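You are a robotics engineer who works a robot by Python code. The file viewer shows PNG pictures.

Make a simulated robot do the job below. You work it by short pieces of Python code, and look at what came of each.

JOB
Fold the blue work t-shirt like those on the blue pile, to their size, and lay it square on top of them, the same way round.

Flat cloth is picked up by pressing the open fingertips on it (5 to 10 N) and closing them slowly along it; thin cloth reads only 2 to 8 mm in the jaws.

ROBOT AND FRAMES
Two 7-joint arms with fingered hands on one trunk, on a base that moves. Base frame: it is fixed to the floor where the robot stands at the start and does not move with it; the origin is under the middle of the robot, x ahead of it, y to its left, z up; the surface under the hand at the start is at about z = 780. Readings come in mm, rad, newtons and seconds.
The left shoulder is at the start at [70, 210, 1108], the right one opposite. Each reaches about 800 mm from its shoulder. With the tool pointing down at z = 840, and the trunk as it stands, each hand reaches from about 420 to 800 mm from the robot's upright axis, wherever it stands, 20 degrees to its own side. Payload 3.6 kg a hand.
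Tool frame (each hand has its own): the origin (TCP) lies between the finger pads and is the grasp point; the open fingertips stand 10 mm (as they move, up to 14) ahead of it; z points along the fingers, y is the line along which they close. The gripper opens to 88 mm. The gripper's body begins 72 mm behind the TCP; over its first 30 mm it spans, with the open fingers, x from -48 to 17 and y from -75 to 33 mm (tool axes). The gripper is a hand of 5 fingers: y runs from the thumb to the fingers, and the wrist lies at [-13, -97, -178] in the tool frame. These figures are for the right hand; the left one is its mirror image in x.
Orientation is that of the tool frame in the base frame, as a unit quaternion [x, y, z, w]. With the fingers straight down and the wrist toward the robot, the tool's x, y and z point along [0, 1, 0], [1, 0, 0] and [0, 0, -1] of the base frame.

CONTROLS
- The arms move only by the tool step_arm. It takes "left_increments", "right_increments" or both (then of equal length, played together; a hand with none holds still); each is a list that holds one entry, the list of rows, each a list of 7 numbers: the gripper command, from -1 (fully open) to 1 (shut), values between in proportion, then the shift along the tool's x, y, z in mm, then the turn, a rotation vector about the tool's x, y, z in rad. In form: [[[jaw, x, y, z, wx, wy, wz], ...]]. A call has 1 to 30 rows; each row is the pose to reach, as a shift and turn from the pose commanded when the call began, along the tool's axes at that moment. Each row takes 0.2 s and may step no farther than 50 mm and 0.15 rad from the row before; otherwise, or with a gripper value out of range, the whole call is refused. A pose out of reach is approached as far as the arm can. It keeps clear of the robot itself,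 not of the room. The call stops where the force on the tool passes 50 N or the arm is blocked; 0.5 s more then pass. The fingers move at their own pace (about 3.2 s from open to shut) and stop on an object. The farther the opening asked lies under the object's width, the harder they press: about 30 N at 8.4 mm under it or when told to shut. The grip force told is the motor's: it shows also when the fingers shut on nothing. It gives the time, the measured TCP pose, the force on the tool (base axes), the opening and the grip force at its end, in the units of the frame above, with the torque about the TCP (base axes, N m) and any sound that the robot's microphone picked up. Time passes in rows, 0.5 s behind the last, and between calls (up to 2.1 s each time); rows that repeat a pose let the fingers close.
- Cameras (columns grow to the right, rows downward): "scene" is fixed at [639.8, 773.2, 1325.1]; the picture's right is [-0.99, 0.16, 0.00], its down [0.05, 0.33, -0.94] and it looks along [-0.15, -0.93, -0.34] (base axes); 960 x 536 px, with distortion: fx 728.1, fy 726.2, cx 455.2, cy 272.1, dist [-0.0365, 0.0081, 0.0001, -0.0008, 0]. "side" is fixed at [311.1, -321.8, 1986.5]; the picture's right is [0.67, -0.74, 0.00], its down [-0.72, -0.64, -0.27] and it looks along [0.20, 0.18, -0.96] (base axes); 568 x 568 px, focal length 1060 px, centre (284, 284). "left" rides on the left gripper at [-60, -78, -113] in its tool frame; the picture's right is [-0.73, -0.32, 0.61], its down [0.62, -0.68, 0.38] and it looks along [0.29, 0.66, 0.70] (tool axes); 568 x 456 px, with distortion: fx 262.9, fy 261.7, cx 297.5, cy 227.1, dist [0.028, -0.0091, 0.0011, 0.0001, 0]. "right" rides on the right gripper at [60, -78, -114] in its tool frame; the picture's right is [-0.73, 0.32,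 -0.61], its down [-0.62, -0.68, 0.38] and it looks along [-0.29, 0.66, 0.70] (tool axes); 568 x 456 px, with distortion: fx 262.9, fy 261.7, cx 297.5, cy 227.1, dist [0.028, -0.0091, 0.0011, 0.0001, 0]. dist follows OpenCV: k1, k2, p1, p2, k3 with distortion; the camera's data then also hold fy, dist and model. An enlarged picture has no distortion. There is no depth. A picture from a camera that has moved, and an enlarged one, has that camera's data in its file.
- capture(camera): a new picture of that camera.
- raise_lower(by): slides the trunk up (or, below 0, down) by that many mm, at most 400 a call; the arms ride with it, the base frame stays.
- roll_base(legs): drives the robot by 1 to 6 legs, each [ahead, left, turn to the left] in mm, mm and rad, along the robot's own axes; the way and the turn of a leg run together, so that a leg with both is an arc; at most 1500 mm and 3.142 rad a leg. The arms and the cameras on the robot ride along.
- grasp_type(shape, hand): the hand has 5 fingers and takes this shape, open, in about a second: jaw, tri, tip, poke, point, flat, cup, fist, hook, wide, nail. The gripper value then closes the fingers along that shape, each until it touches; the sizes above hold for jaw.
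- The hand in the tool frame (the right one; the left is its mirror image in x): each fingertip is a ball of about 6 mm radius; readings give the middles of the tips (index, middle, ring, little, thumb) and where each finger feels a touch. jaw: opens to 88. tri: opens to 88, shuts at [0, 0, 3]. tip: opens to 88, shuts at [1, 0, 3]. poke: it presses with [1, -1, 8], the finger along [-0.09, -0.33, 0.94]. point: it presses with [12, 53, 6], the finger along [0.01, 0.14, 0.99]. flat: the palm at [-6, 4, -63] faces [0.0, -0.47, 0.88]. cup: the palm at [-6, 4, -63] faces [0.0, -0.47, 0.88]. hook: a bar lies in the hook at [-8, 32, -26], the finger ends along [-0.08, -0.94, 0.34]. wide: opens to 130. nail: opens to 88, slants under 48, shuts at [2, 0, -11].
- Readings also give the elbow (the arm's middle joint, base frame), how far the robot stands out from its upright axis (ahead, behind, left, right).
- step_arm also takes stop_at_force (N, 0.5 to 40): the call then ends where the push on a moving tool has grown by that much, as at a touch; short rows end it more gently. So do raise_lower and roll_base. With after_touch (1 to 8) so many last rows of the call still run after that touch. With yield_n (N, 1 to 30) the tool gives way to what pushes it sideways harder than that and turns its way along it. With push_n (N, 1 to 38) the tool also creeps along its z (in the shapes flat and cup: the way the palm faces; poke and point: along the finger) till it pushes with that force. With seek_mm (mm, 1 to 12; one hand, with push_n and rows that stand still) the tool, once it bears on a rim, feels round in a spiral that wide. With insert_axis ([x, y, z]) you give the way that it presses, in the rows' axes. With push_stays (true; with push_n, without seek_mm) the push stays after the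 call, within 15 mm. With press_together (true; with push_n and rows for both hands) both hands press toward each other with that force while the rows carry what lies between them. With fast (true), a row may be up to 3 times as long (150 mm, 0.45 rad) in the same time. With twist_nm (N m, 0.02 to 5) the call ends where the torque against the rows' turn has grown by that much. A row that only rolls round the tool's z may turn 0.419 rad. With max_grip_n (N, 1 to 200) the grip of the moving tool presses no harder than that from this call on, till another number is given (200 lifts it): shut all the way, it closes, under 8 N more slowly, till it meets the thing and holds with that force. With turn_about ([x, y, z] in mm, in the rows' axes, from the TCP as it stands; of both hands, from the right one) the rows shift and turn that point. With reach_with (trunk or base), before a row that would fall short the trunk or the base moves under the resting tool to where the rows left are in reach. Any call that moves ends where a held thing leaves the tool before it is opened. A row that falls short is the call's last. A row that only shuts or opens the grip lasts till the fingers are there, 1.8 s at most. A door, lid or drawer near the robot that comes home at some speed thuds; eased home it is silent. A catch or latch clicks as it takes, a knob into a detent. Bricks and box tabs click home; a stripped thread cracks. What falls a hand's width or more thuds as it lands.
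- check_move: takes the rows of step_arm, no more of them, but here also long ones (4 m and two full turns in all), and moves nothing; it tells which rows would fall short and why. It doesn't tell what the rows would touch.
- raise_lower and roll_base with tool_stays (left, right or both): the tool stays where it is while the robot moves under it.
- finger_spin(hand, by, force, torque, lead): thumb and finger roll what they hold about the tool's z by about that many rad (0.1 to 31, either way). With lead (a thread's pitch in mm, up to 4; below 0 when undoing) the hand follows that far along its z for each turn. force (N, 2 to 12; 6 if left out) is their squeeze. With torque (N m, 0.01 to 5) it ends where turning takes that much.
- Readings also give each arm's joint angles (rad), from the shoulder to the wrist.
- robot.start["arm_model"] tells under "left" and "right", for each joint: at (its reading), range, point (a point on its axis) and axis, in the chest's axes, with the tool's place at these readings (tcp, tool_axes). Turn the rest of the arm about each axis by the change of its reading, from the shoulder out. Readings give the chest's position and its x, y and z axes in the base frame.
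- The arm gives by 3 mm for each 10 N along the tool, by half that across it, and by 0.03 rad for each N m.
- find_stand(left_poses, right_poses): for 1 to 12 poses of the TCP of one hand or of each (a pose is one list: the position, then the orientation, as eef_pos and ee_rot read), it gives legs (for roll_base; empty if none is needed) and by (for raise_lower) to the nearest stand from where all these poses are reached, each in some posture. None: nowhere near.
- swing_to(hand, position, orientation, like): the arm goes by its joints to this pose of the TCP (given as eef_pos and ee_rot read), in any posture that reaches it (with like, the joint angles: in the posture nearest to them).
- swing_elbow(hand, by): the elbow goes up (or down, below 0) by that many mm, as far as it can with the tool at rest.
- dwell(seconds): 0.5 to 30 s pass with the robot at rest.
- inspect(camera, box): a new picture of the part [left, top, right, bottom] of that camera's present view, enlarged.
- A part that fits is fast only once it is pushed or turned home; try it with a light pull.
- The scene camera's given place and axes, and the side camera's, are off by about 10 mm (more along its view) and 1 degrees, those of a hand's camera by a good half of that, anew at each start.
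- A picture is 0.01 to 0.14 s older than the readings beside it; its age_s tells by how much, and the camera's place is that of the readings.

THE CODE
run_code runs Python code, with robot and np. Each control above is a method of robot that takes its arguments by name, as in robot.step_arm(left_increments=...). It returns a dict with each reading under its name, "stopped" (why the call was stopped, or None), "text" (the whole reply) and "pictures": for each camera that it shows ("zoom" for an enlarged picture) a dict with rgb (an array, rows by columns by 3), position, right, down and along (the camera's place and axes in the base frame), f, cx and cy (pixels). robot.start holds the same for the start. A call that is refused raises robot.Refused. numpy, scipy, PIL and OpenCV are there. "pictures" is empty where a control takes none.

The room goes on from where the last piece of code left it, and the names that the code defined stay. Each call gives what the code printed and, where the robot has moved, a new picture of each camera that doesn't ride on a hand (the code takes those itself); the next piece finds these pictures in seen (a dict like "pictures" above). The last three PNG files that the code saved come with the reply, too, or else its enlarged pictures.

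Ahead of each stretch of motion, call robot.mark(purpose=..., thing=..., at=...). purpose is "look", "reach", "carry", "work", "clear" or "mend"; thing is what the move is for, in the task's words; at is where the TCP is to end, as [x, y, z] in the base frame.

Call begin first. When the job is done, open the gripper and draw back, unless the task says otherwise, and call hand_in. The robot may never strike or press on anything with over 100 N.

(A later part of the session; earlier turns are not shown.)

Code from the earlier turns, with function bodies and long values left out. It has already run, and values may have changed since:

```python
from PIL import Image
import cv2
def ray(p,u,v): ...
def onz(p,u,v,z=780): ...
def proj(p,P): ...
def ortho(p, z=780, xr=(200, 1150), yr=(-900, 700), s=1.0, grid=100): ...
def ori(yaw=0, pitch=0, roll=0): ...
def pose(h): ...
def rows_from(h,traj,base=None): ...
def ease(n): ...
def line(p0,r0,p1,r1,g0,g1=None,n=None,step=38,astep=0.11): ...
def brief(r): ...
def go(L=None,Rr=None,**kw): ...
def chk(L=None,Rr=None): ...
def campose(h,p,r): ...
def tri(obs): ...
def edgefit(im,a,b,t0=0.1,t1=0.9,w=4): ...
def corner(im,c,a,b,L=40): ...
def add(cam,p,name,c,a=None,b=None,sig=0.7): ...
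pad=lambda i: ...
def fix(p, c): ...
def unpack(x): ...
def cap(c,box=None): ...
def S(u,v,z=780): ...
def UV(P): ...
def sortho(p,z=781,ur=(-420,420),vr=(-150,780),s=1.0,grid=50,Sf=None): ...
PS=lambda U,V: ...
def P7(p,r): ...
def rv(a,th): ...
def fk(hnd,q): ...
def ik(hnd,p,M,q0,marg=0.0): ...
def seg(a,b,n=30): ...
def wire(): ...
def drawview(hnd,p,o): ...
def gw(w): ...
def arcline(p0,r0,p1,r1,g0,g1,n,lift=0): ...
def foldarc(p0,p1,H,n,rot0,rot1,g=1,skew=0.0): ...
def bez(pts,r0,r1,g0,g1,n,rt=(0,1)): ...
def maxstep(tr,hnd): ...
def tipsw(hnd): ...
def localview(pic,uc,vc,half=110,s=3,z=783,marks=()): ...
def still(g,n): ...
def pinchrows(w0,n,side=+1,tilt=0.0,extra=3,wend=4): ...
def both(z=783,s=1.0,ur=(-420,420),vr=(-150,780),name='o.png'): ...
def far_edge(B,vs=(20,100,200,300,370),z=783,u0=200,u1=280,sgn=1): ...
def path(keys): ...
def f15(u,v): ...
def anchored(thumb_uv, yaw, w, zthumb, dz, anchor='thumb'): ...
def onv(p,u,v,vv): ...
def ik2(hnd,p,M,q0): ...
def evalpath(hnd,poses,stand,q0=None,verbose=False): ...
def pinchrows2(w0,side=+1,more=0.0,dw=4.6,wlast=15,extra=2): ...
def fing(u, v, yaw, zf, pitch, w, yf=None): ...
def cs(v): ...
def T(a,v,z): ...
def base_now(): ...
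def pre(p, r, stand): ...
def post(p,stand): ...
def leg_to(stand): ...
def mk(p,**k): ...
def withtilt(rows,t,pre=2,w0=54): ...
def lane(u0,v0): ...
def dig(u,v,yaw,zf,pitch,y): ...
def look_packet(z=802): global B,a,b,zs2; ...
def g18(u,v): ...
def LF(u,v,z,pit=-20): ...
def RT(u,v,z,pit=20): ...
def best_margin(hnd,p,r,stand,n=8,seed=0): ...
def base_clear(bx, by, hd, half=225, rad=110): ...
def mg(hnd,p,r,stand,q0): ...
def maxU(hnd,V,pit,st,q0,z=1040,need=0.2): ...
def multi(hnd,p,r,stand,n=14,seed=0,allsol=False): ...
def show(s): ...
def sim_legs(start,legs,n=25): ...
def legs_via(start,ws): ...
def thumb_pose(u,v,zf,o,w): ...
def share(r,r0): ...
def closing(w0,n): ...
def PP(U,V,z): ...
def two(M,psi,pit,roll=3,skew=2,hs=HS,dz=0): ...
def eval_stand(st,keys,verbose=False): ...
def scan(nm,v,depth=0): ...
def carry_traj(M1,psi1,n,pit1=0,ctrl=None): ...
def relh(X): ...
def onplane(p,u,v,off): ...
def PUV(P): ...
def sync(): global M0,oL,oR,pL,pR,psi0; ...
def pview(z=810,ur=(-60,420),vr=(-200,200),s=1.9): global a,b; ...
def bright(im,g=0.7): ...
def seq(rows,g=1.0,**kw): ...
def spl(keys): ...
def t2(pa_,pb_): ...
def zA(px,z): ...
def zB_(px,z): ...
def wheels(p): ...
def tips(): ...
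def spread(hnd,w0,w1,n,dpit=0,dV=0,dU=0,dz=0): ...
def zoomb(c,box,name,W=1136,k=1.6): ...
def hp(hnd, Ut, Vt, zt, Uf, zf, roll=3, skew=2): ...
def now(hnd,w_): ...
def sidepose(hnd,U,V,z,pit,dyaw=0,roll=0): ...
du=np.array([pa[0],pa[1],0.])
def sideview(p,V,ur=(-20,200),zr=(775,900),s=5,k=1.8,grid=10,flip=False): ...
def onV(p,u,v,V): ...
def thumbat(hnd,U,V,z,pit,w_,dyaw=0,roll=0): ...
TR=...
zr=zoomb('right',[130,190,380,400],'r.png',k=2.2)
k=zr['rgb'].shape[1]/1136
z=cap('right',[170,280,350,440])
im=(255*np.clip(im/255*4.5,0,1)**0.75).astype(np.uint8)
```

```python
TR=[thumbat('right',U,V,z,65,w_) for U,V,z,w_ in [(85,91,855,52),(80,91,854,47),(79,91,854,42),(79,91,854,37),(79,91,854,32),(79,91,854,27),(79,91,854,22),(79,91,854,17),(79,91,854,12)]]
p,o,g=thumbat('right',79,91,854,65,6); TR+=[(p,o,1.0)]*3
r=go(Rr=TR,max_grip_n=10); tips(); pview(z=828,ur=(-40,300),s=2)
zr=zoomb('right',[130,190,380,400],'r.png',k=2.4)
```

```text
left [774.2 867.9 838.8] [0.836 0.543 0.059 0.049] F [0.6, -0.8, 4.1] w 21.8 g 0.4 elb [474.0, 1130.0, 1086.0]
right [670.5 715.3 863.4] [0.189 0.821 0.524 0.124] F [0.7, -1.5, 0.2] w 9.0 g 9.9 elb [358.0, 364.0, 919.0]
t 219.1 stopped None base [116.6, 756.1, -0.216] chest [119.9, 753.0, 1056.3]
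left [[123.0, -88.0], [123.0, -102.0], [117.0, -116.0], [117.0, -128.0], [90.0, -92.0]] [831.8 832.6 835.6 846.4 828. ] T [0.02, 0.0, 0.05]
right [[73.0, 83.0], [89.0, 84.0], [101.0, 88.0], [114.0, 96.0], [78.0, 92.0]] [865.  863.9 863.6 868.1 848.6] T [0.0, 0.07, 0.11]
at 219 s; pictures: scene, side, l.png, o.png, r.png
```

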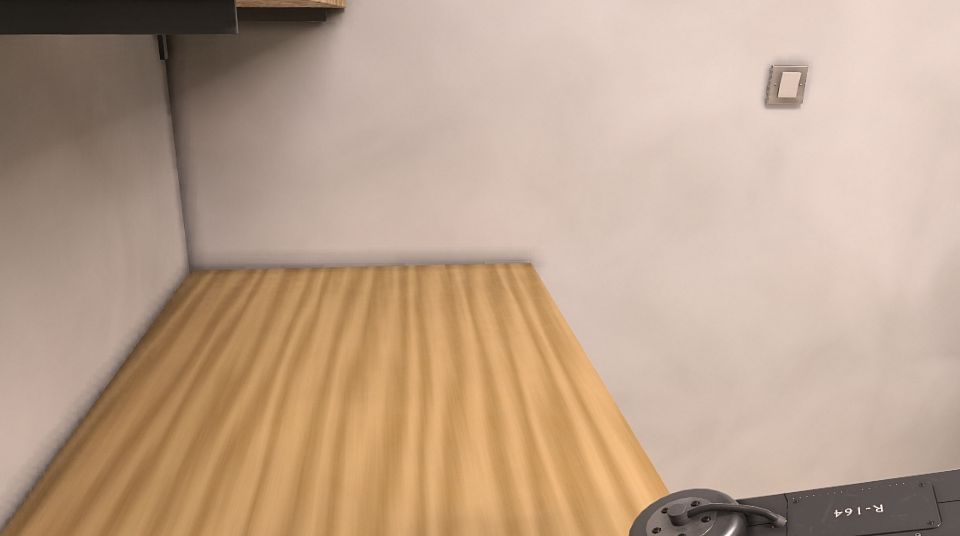

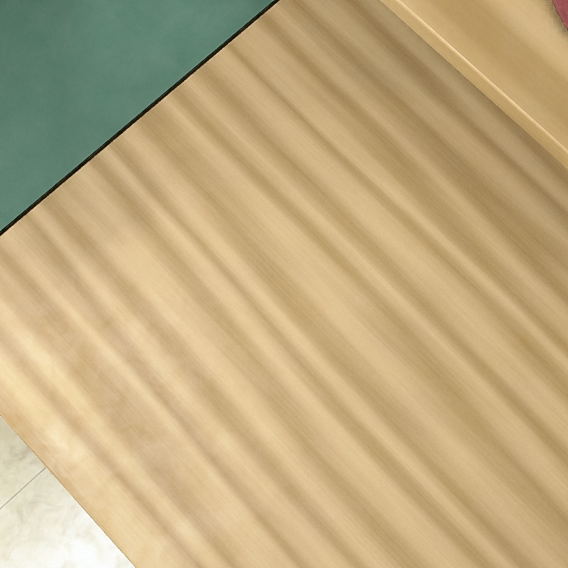

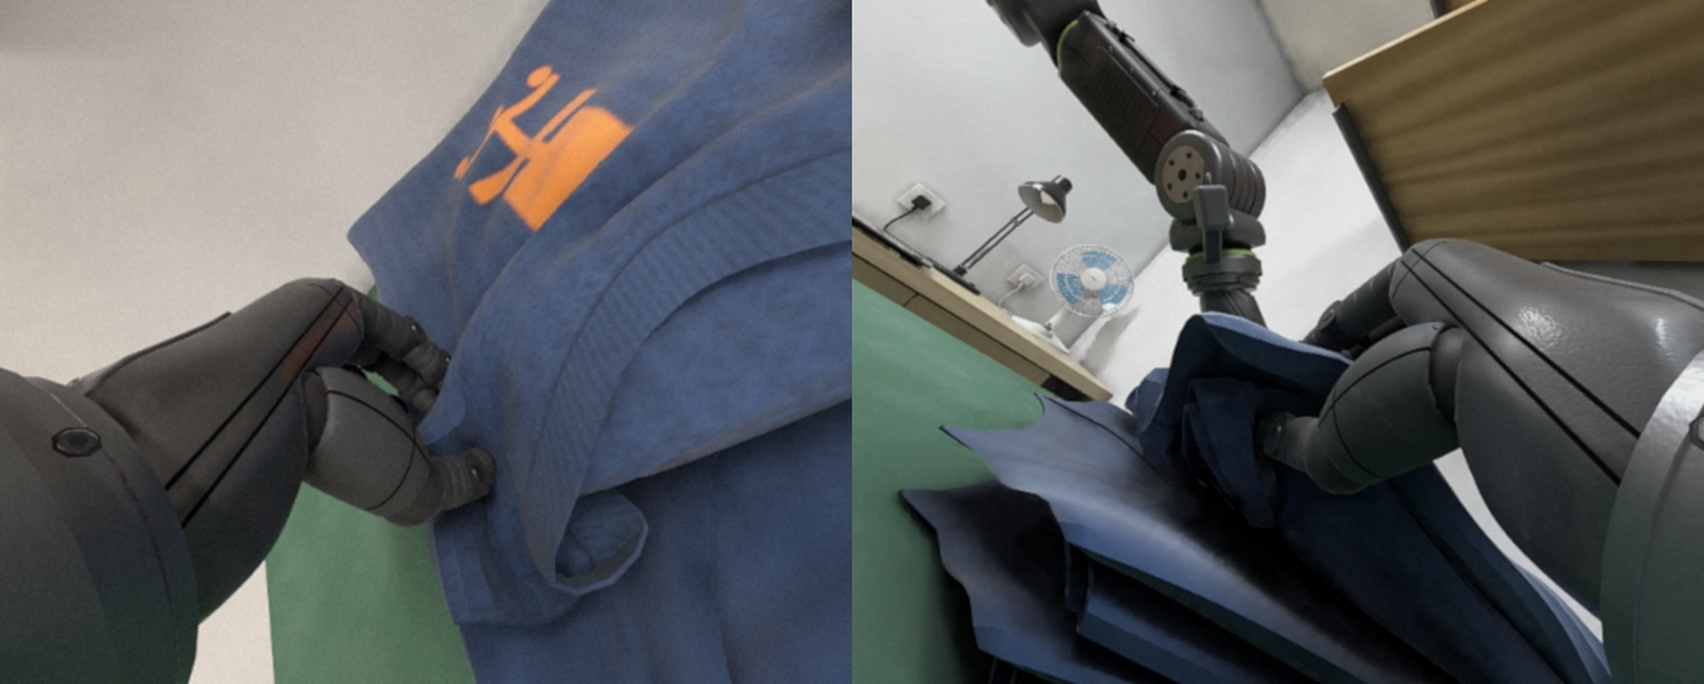

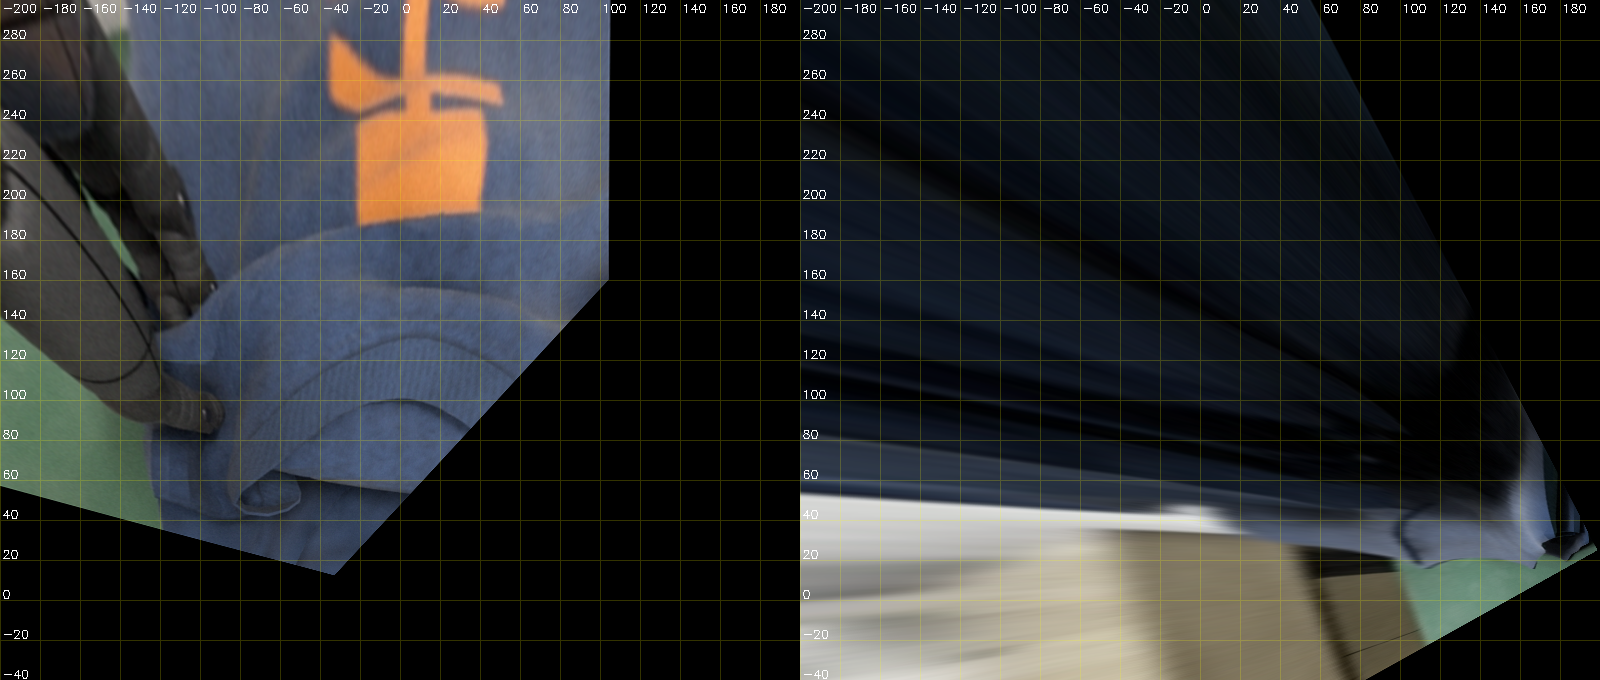

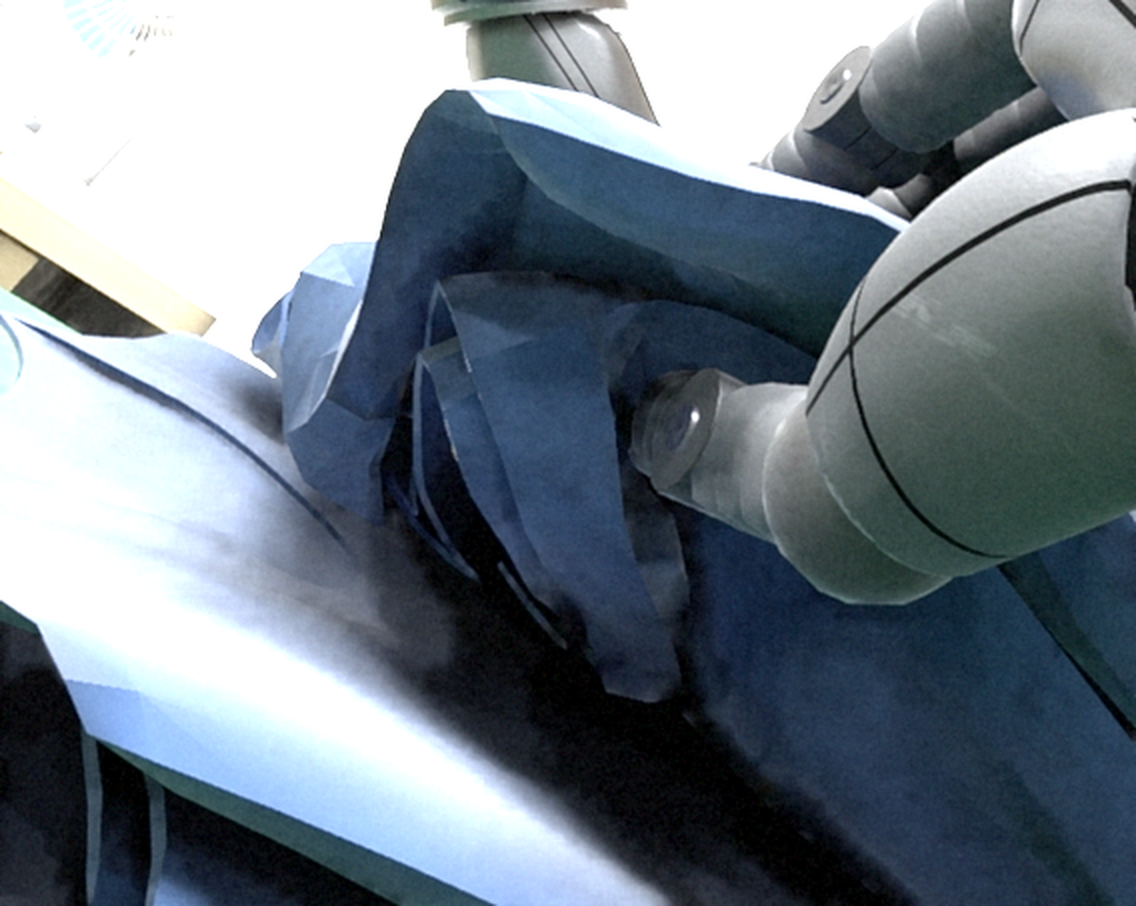

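```python
k=zr['rgb'].shape[1]/1136
for nm,px in [('top corner',(470,88)),('hem corner',(438,285)),('heel',(650,700)),('neck tip?',(380,522)),('neck knee',(285,440)),('pile shoulder',(88,735)),]:
    print(nm,[onV(zr,px[0]*k,px[1]*k,V).tolist() for V in (60,80,100,115,135)])
print(PUV(zr['position']),zr['position'][2])
zl=zoomb('left',[280,220,568,456],'l.png')
b0,hd0=base_now(); st=(b0[0],b0[1],np.degrees(hd0),1056)
for dy in (0,20,35,50,70,90):
    print(dy,evalpath('left',[thumbat('left',90,-150,835,58,50,dyaw=dy)[:2],thumbat('left',90,-105,830,58,50,dyaw=dy)[:2],thumbat('left',20,-70,835,58,30,dyaw=dy)[:2]],st))
```

```text
top corner [[37.4, 60.0, 877.4], [35.7, 80.0, 873.0], [34.1, 100.0, 868.7], [32.9, 115.0, 865.5], [31.3, 135.0, 861.1]]
hem corner [[50.9, 60.0, 853.4], [47.6, 80.0, 852.0], [44.3, 100.0, 850.7], [41.8, 115.0, 849.7], [38.5, 135.0, 848.4]]
heel [[112.4, 60.0, 824.4], [101.4, 80.0, 826.7], [90.4, 100.0, 829.0], [82.2, 115.0, 830.7], [71.2, 135.0, 833.0]]
neck tip? [[64.3, 60.0, 824.5], [59.3, 80.0, 826.7], [54.4, 100.0, 829.0], [50.6, 115.0, 830.7], [45.6, 135.0, 833.0]]
neck knee [[47.8, 60.0, 826.4], [44.9, 80.0, 828.4], [41.9, 100.0, 830.5], [39.8, 115.0, 832.0], [36.9, 135.0, 834.1]]
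pile shoulder [[51.3, 60.0, 787.3], [48.0, 80.0, 794.3], [44.6, 100.0, 801.2], [42.1, 115.0, 806.4], [38.7, 135.0, 813.3]]
[ 24.49671488 219.94636339] 842.7438945536953
0 X181j6 X147j6 X95j6
20 X79j6 X46j6 0.04j6
35 X5j6 0.19j6 0.40j6
50 0.42j6 0.58j6 0.71j6
70 0.84j6 0.93j4 0.60j4
90 0.46j7 0.72j4 0.41j4
at 219 s; pictures: l.png
```

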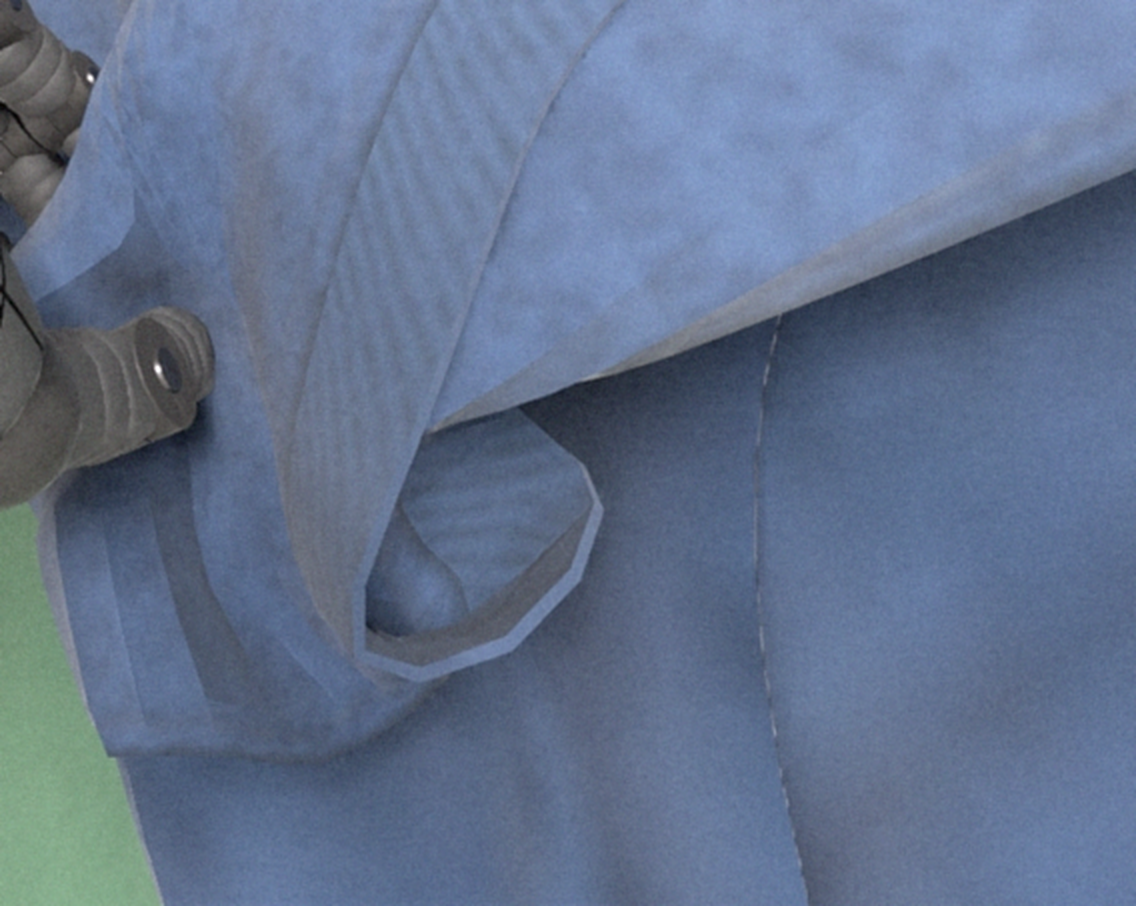

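```python
zl1=zl
pL,oL=pose('left'); t1=thumbat('left',2,-68,838,42,42,dyaw=85)
TL=path([(pL,oL,gw(24),0),(pL+[0,0,8],oL,gw(30),1),(pL+[0,0,22],oL,gw(36),1),(pL+[0,0,40],oL,gw(40),1)])
TL+=bez([pL+[0,0,40],pL+[0,0,62]-15*du,t1[0]+[0,0,40],t1[0]],oL,t1[1],gw(42),gw(42),9)
print(maxstep(TL,'left')); c=chk(L=TL+[thumbat('left',40,-68,828,45,30,dyaw=85),thumbat('left',5,-66,828,60,8,dyaw=85)])
if 'every row' in c['text']:
    robot.mark(purpose='mend',thing='blue work t-shirt on the pile: its left neck point',at=[float(x) for x in t1[0]])
    r=go(L=TL); tips(); pview(z=828,ur=(-40,300),s=2)
    zl=zoomb('left',[200,170,480,400],'z.png'); print(PUV(zl['position']),zl['position'][2])
```

```text
(np.float64(18.0), 0.084)
every row is in reach
left fingertips at the last pose, as now bent (base frame): [[680.0, 877.0, 849.0], [687.0, 889.0, 849.0], [690.0, 903.0, 846.0], [690.0, 919.0, 852.0], [668.0, 890.0, 821.0]]
left [685.3 881.  856.6] [0.812 0.462 0.175 0.311] F [0.4, -0.7, 0.1] w 40.5 g 0.2 elb [371.0, 1216.0, 1028.0]
right [670.7 715.7 863.3] [0.19  0.822 0.523 0.124] F [0.6, -1.7, 0.4] w 7.5 g 9.8 elb [358.0, 364.0, 919.0]
t 223.2 stopped None base [116.6, 756.1, -0.216] chest [119.8, 753.6, 1056.2]
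left [[43.0, -59.0], [44.0, -73.0], [43.0, -87.0], [39.0, -100.0], [2.0, -68.0]] [865.6 866.  869.  876.6 829.9] T [0.01, 0.05, 0.08]
right [[75.0, 83.0], [88.0, 83.0], [102.0, 86.0], [114.0, 97.0], [78.0, 92.0]] [863.7 863.6 860.9 866.  848.5] T [-0.02, 0.07, 0.1]
[-126.87788052  -16.26969889] 898.9406705888282
at 223 s; pictures: scene, side, l.png, o.png, z.png
```

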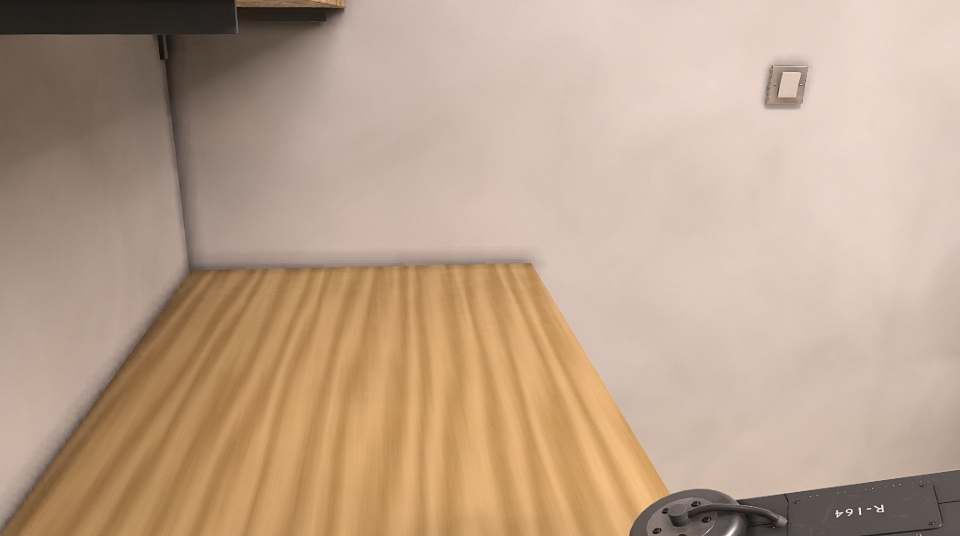

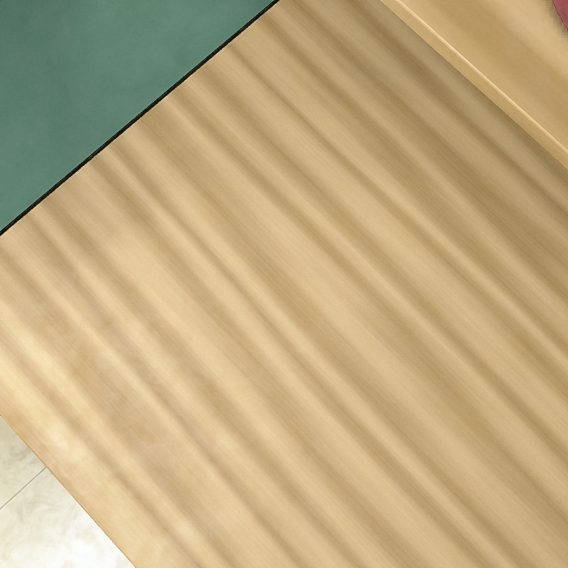

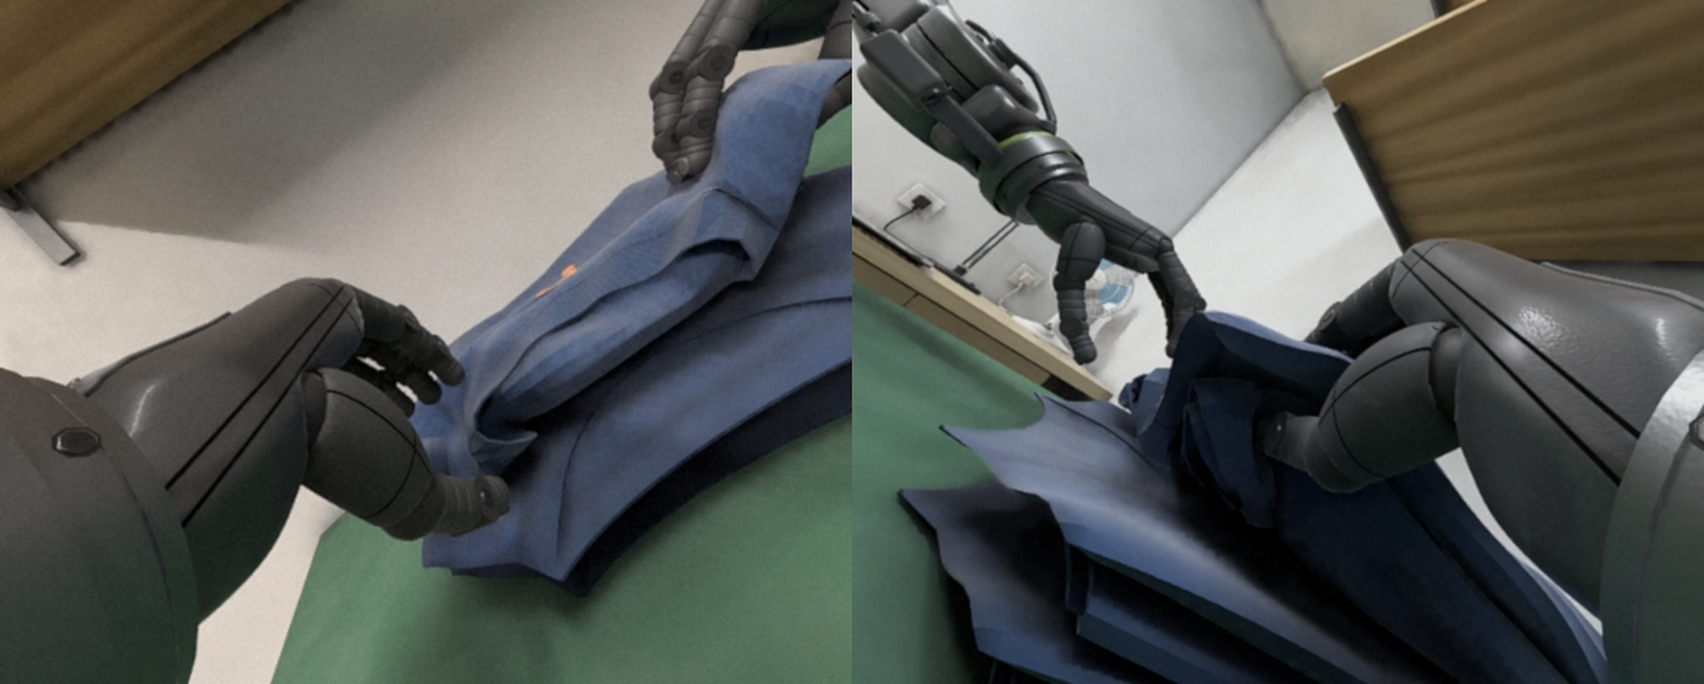

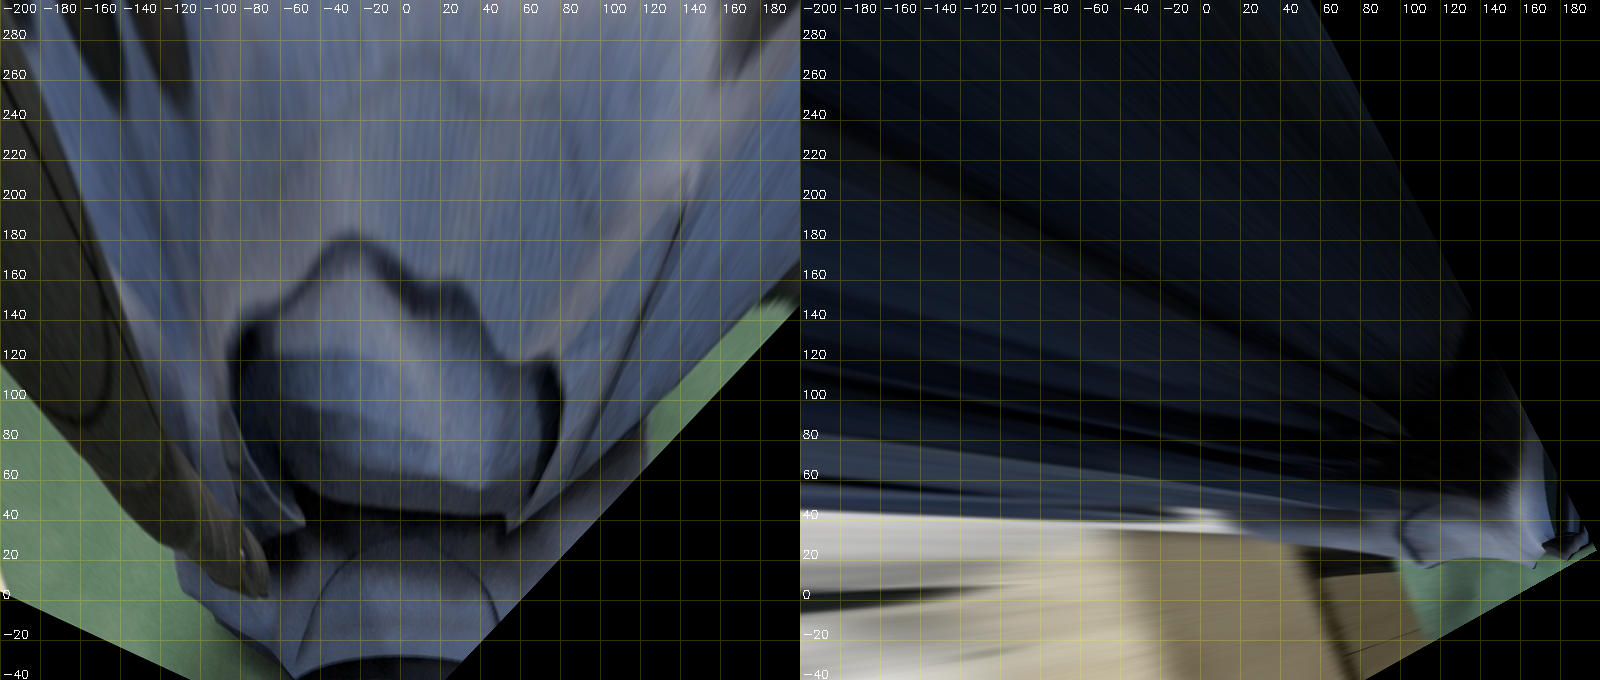

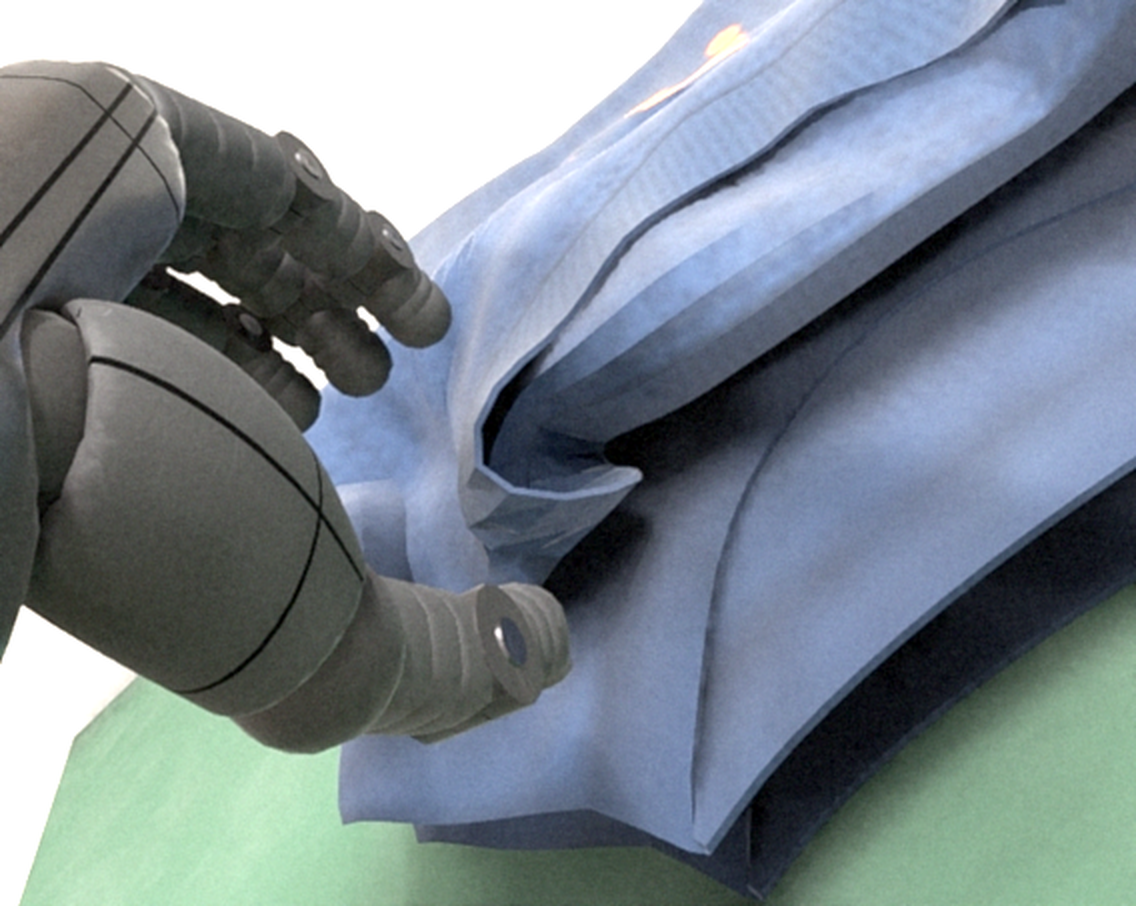

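```python
k=0.5
for nm,p1,p2 in [('A',(598,505),(640,472)),('B',(510,645),(565,497)),('C',(420,675),(510,490)),('D',(358,650),(482,465)),('band/yoke',(430,432),(552,345))]:
    X,e=tri([(zl1,p1[0]*k,p1[1]*k),(zl,p2[0]*k,p2[1]*k)]); print(nm,np.r_[PUV(X),X[2]].round(1),e)
def onU(p,u,v,U):
    rr=ray(p,u,v); o=np.array(p['position'],float); t=(U-PUV(o)[0])/(rr@du); X=o+t*rr; return np.r_[PUV(X),X[2]].round(1)
for nm,px in [('seam top',(470,522)),('wall base',(520,585)),('wall base2',(555,570)),('band mid low',(850,300)),('pile neck',(705,850))]:
    print(nm,[onU(zl,px[0]*k,px[1]*k,U).tolist() for U in (0,35,45,55,65)])
def frontview(p,U,vr=(-160,170),zr=(790,900),s=4,k=1.8):
    vs=np.arange(vr[0],vr[1],1/s); zs=np.arange(zr[1],zr[0],-1/s); V,Z=np.meshgrid(vs,zs); X,Y=PS(U+0*V,V)
    uv=proj(p,np.stack([X.ravel(),Y.ravel(),Z.ravel()],1)).astype(np.float32)
    im=cv2.remap(p['rgb'],uv[:,0].reshape(V.shape),uv[:,1].reshape(V.shape),cv2.INTER_CUBIC)
    im=np.ascontiguousarray((255*np.clip(im/255*k,0,1)**0.75).astype(np.uint8)); ov=im.copy()
    for x in range(int(np.ceil(vr[0]/20)*20),vr[1],20):
        c=int((x-vr[0])*s); cv2.line(ov,(c,0),(c,im.shape[0]),(255,255,0),1)
        for q in (im,ov): cv2.putText(q,str(x),(c+2,12),0,0.45,(255,0,0),1)
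    for z in range(int(np.ceil(zr[0]/10)*10),zr[1],10):
        r_=int((zr[1]-z)*s); cv2.line(ov,(0,r_),(im.shape[1],r_),(255,255,0),1)
        for q in (im,ov): cv2.putText(q,str(z),(2,r_-2),0,0.45,(255,0,0),1)
    return cv2.addWeighted(im,0.85,ov,0.15,0)
z=cap('left',[260,30,568,400]); Image.fromarray(frontview(z,45,s=4.4)).save('o.png')
z2=zoomb('left',[400,30,568,230],'z.png')
```

```text
A [ 51.4 -50.8 822.9] [array([ 3.6, -2.1]), array([-2.2,  1.1])]
B [ 41.5 -62.6 832. ] [array([ 8.2, -4.7]), array([-5.1,  2. ])]
C [ 40.9 -69.1 839.4] [array([10.1, -5.8]), array([-6.3,  2.1])]
D [ 43.5 -71.  845.3] [array([12.3, -6.9]), array([-7.5,  2.2])]
band/yoke [ 54.9 -51.  851.1] [array([ 18.8, -10.2]), array([-10.4,   4.4])]
seam top [[-0.0, -61.6, 853.2], [35.0, -74.1, 840.6], [45.0, -77.7, 837.0], [55.0, -81.2, 833.4], [65.0, -84.8, 829.8]]
wall base [[-0.0, -62.4, 842.3], [35.0, -75.1, 826.7], [45.0, -78.8, 822.2], [55.0, -82.4, 817.8], [65.0, -86.0, 813.3]]
wall base2 [[0.0, -57.4, 841.1], [35.0, -68.8, 825.1], [45.0, -72.0, 820.6], [55.0, -75.3, 816.0], [65.0, -78.5, 811.4]]
band mid low [[-0.0, -6.8, 845.9], [35.0, -4.1, 831.3], [45.0, -3.4, 827.1], [55.0, -2.6, 823.0], [65.0, -1.9, 818.8]]
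pile neck [[0.0, -68.6, 796.5], [35.0, -83.1, 768.2], [45.0, -87.2, 760.2], [55.0, -91.3, 752.1], [65.0, -95.5, 744.0]]
at 223 s; pictures: o.png, z.png
```

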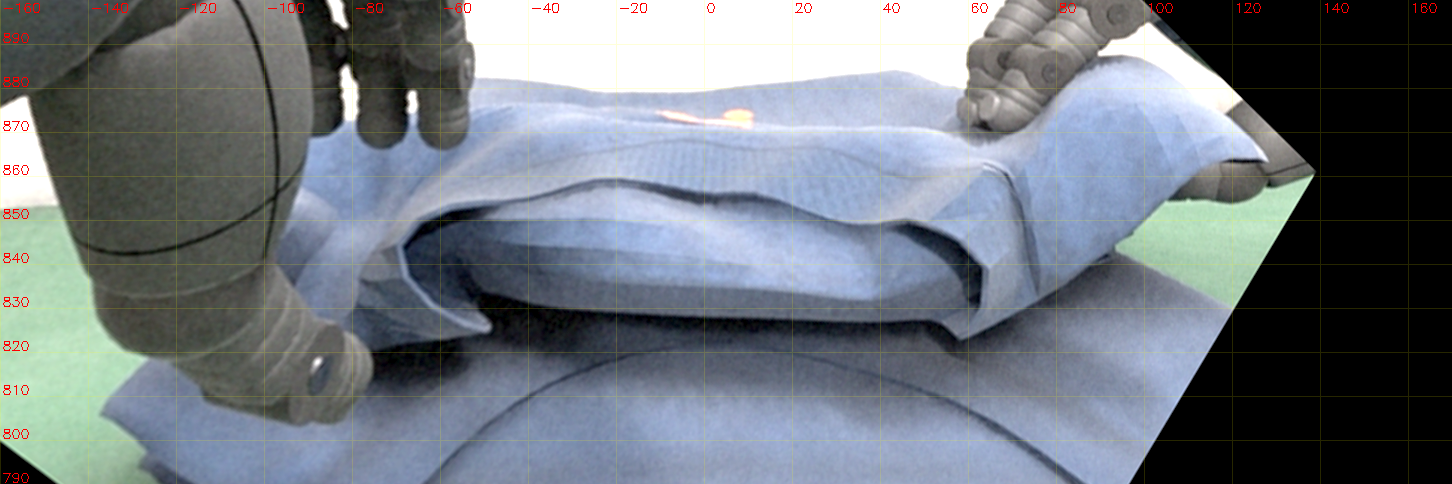

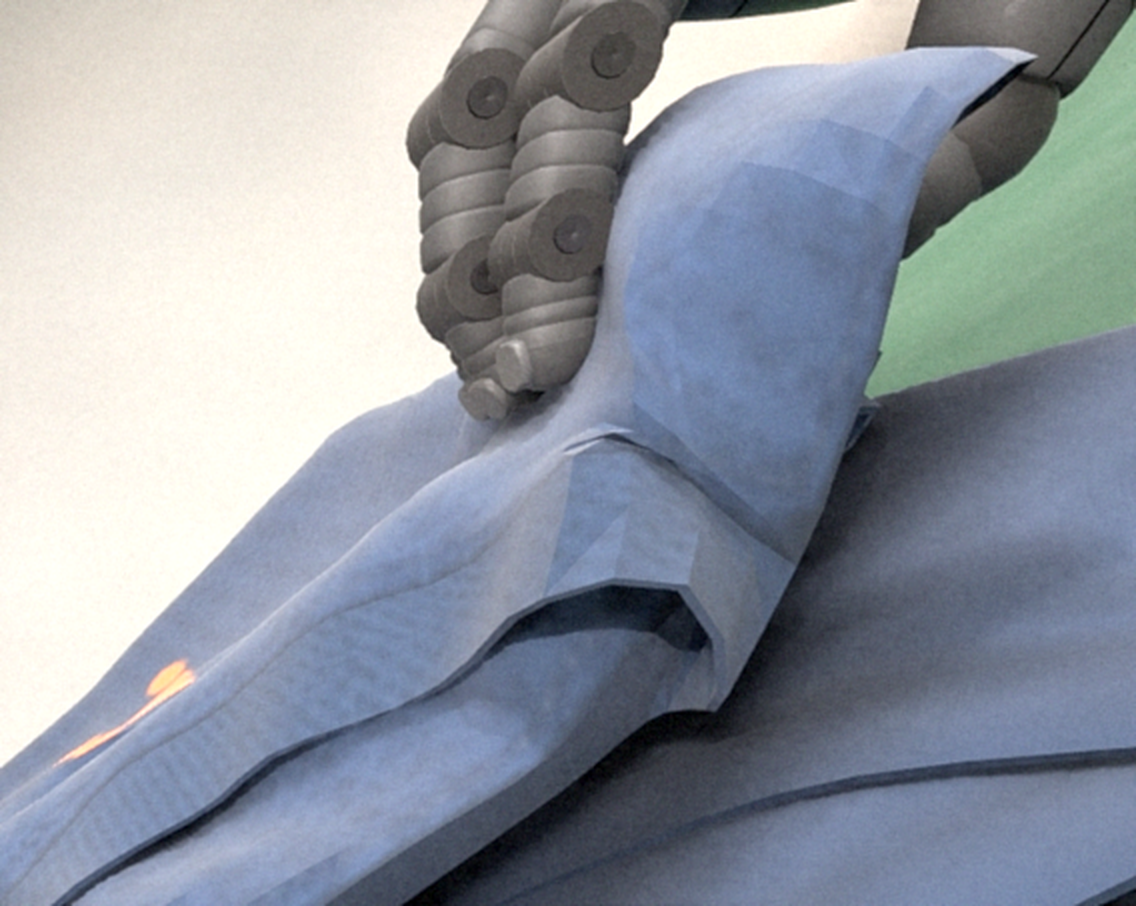

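```python
def LT(U,V,z,pit,w_): return thumbat('left',U,V,z,pit,w_,dyaw=85)
TL=[LT(*q) for q in [(12,-65,839,46,40),(24,-61,841,51,38),(36,-59,842,55,36),(47,-62,842,57,34),(56,-67,842,58,32)]]
r=go(L=TL); tips()
zl=zoomb('left',[200,170,480,400],'z.png'); zr=zoomb('right',[130,190,380,400],'r.png',k=2.0)
```

```text
left [724.9 862.1 862. ] [0.762 0.429 0.237 0.423] F [0.8, -0.9, -0.6] w 32.1 g 0.1 elb [403.0, 1193.0, 1001.0]
right [670.6 715.7 863.3] [0.19  0.822 0.523 0.123] F [0.6, -1.6, 0.1] w 7.5 g 9.9 elb [358.0, 364.0, 920.0]
t 224.9 stopped None base [116.6, 756.1, -0.216] chest [119.8, 753.6, 1056.3]
left [[78.0, -60.0], [80.0, -74.0], [79.0, -87.0], [73.0, -101.0], [54.0, -67.0]] [872.6 873.1 874.9 881.3 836.2] T [-0.09, -0.04, 0.07]
right [[74.0, 83.0], [88.0, 83.0], [102.0, 86.0], [114.0, 97.0], [77.0, 92.0]] [863.7 863.5 860.9 865.9 848.5] T [0.0, 0.06, 0.1]
at 225 s; pictures: scene, side, z.png, r.png
```

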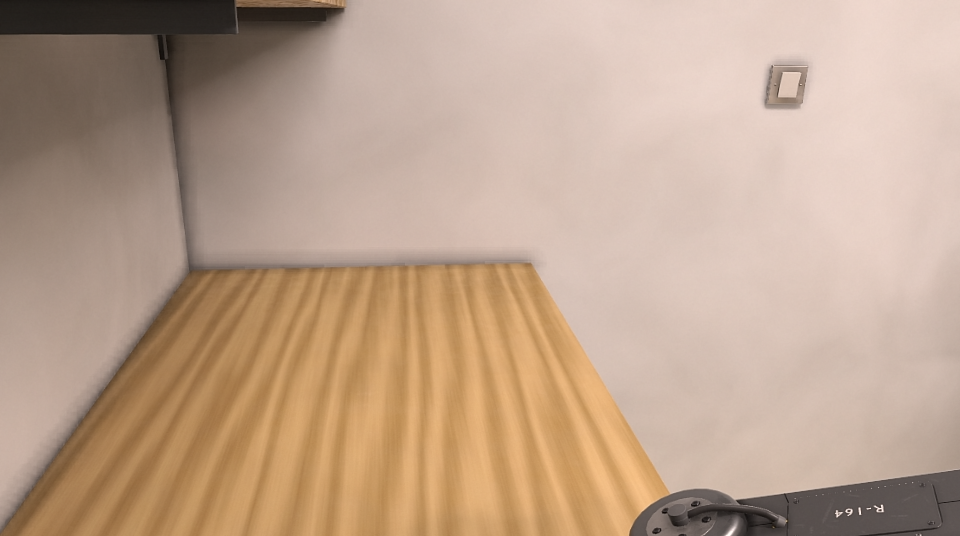

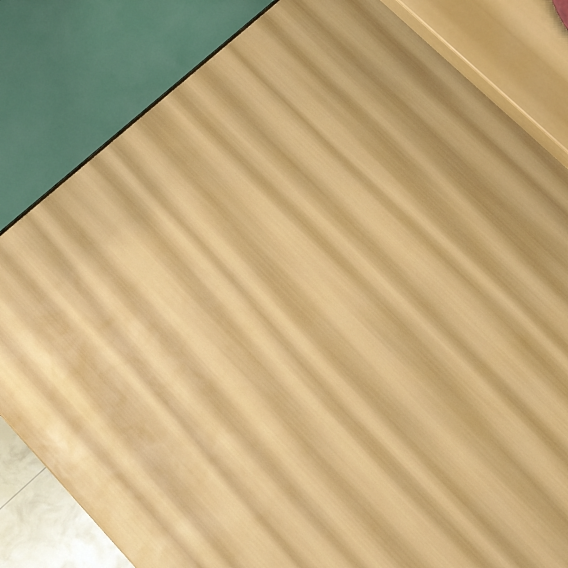

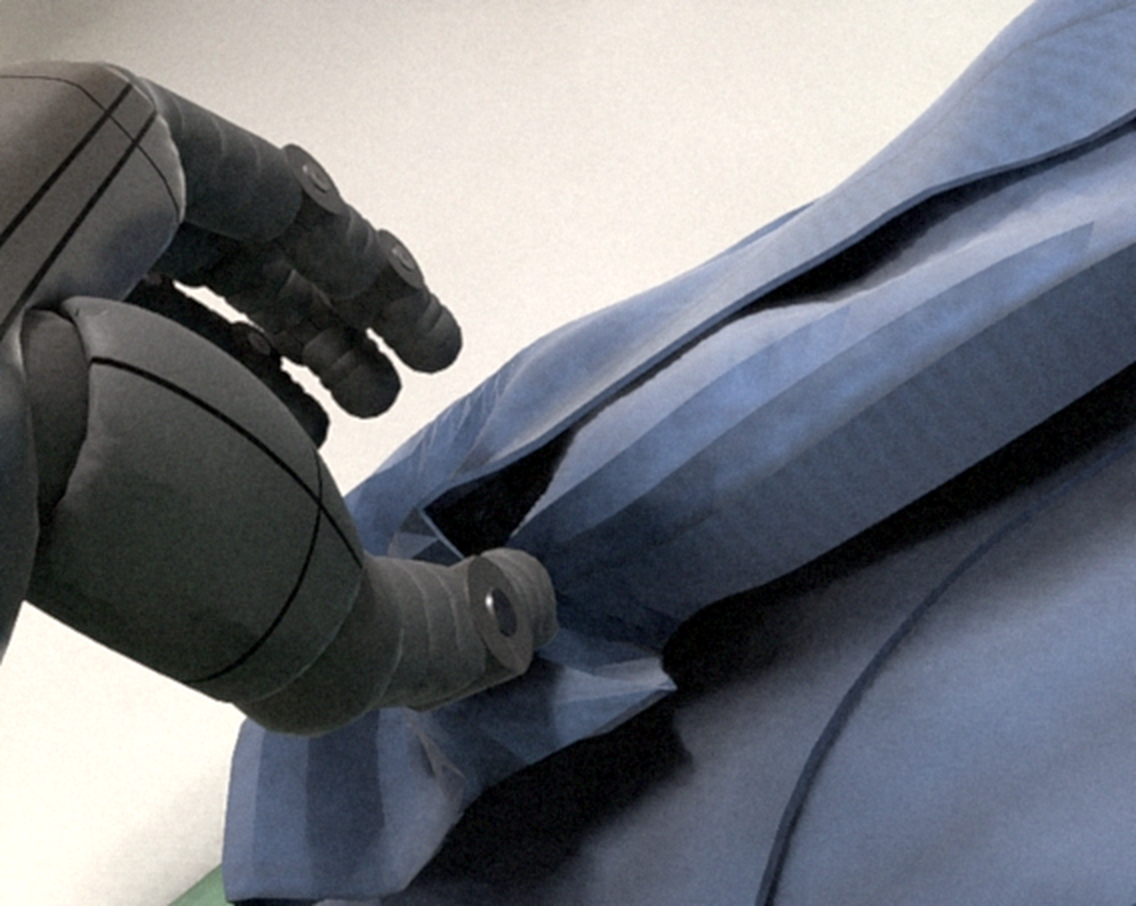

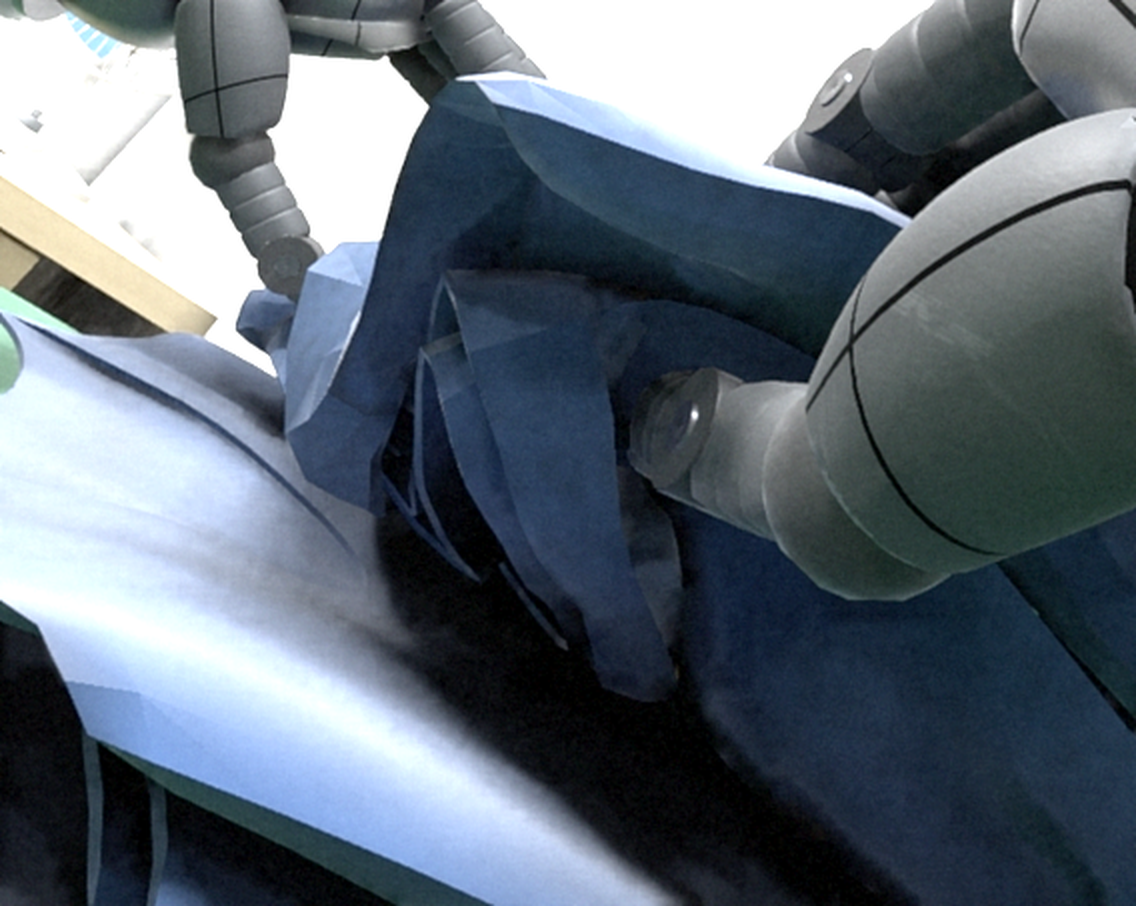

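```python
TL=[LT(*q) for q in [(54,-65,847,58,32),(60,-65,848,58,32),(66,-67,848,58,30)]]
r=go(L=TL); tips()
zl=zoomb('left',[200,170,480,400],'z.png',k=1.9)
```

```text
left [733.7 857.1 867.1] [0.762 0.429 0.237 0.423] F [0.8, -0.6, -0.2] w 30.4 g 0.0 elb [408.1, 1189.0, 1001.0]
right [670.7 715.7 863.2] [0.19  0.822 0.523 0.123] F [0.6, -1.6, 0.2] w 7.5 g 10.3 elb [358.0, 364.0, 920.0]
t 226.0 stopped None base [116.6, 756.1, -0.216] chest [120.0, 753.5, 1056.3]
left [[88.0, -60.0], [90.0, -73.0], [89.0, -88.0], [82.0, -101.0], [65.0, -67.0]] [877.7 877.3 878.4 886.2 841.3] T [-0.04, 0.02, 0.02]
right [[75.0, 83.0], [88.0, 83.0], [101.0, 87.0], [114.0, 97.0], [78.0, 92.0]] [863.6 863.4 861.8 865.8 848.4] T [-0.01, 0.08, 0.09]
at 226 s; pictures: scene, side, z.png
```

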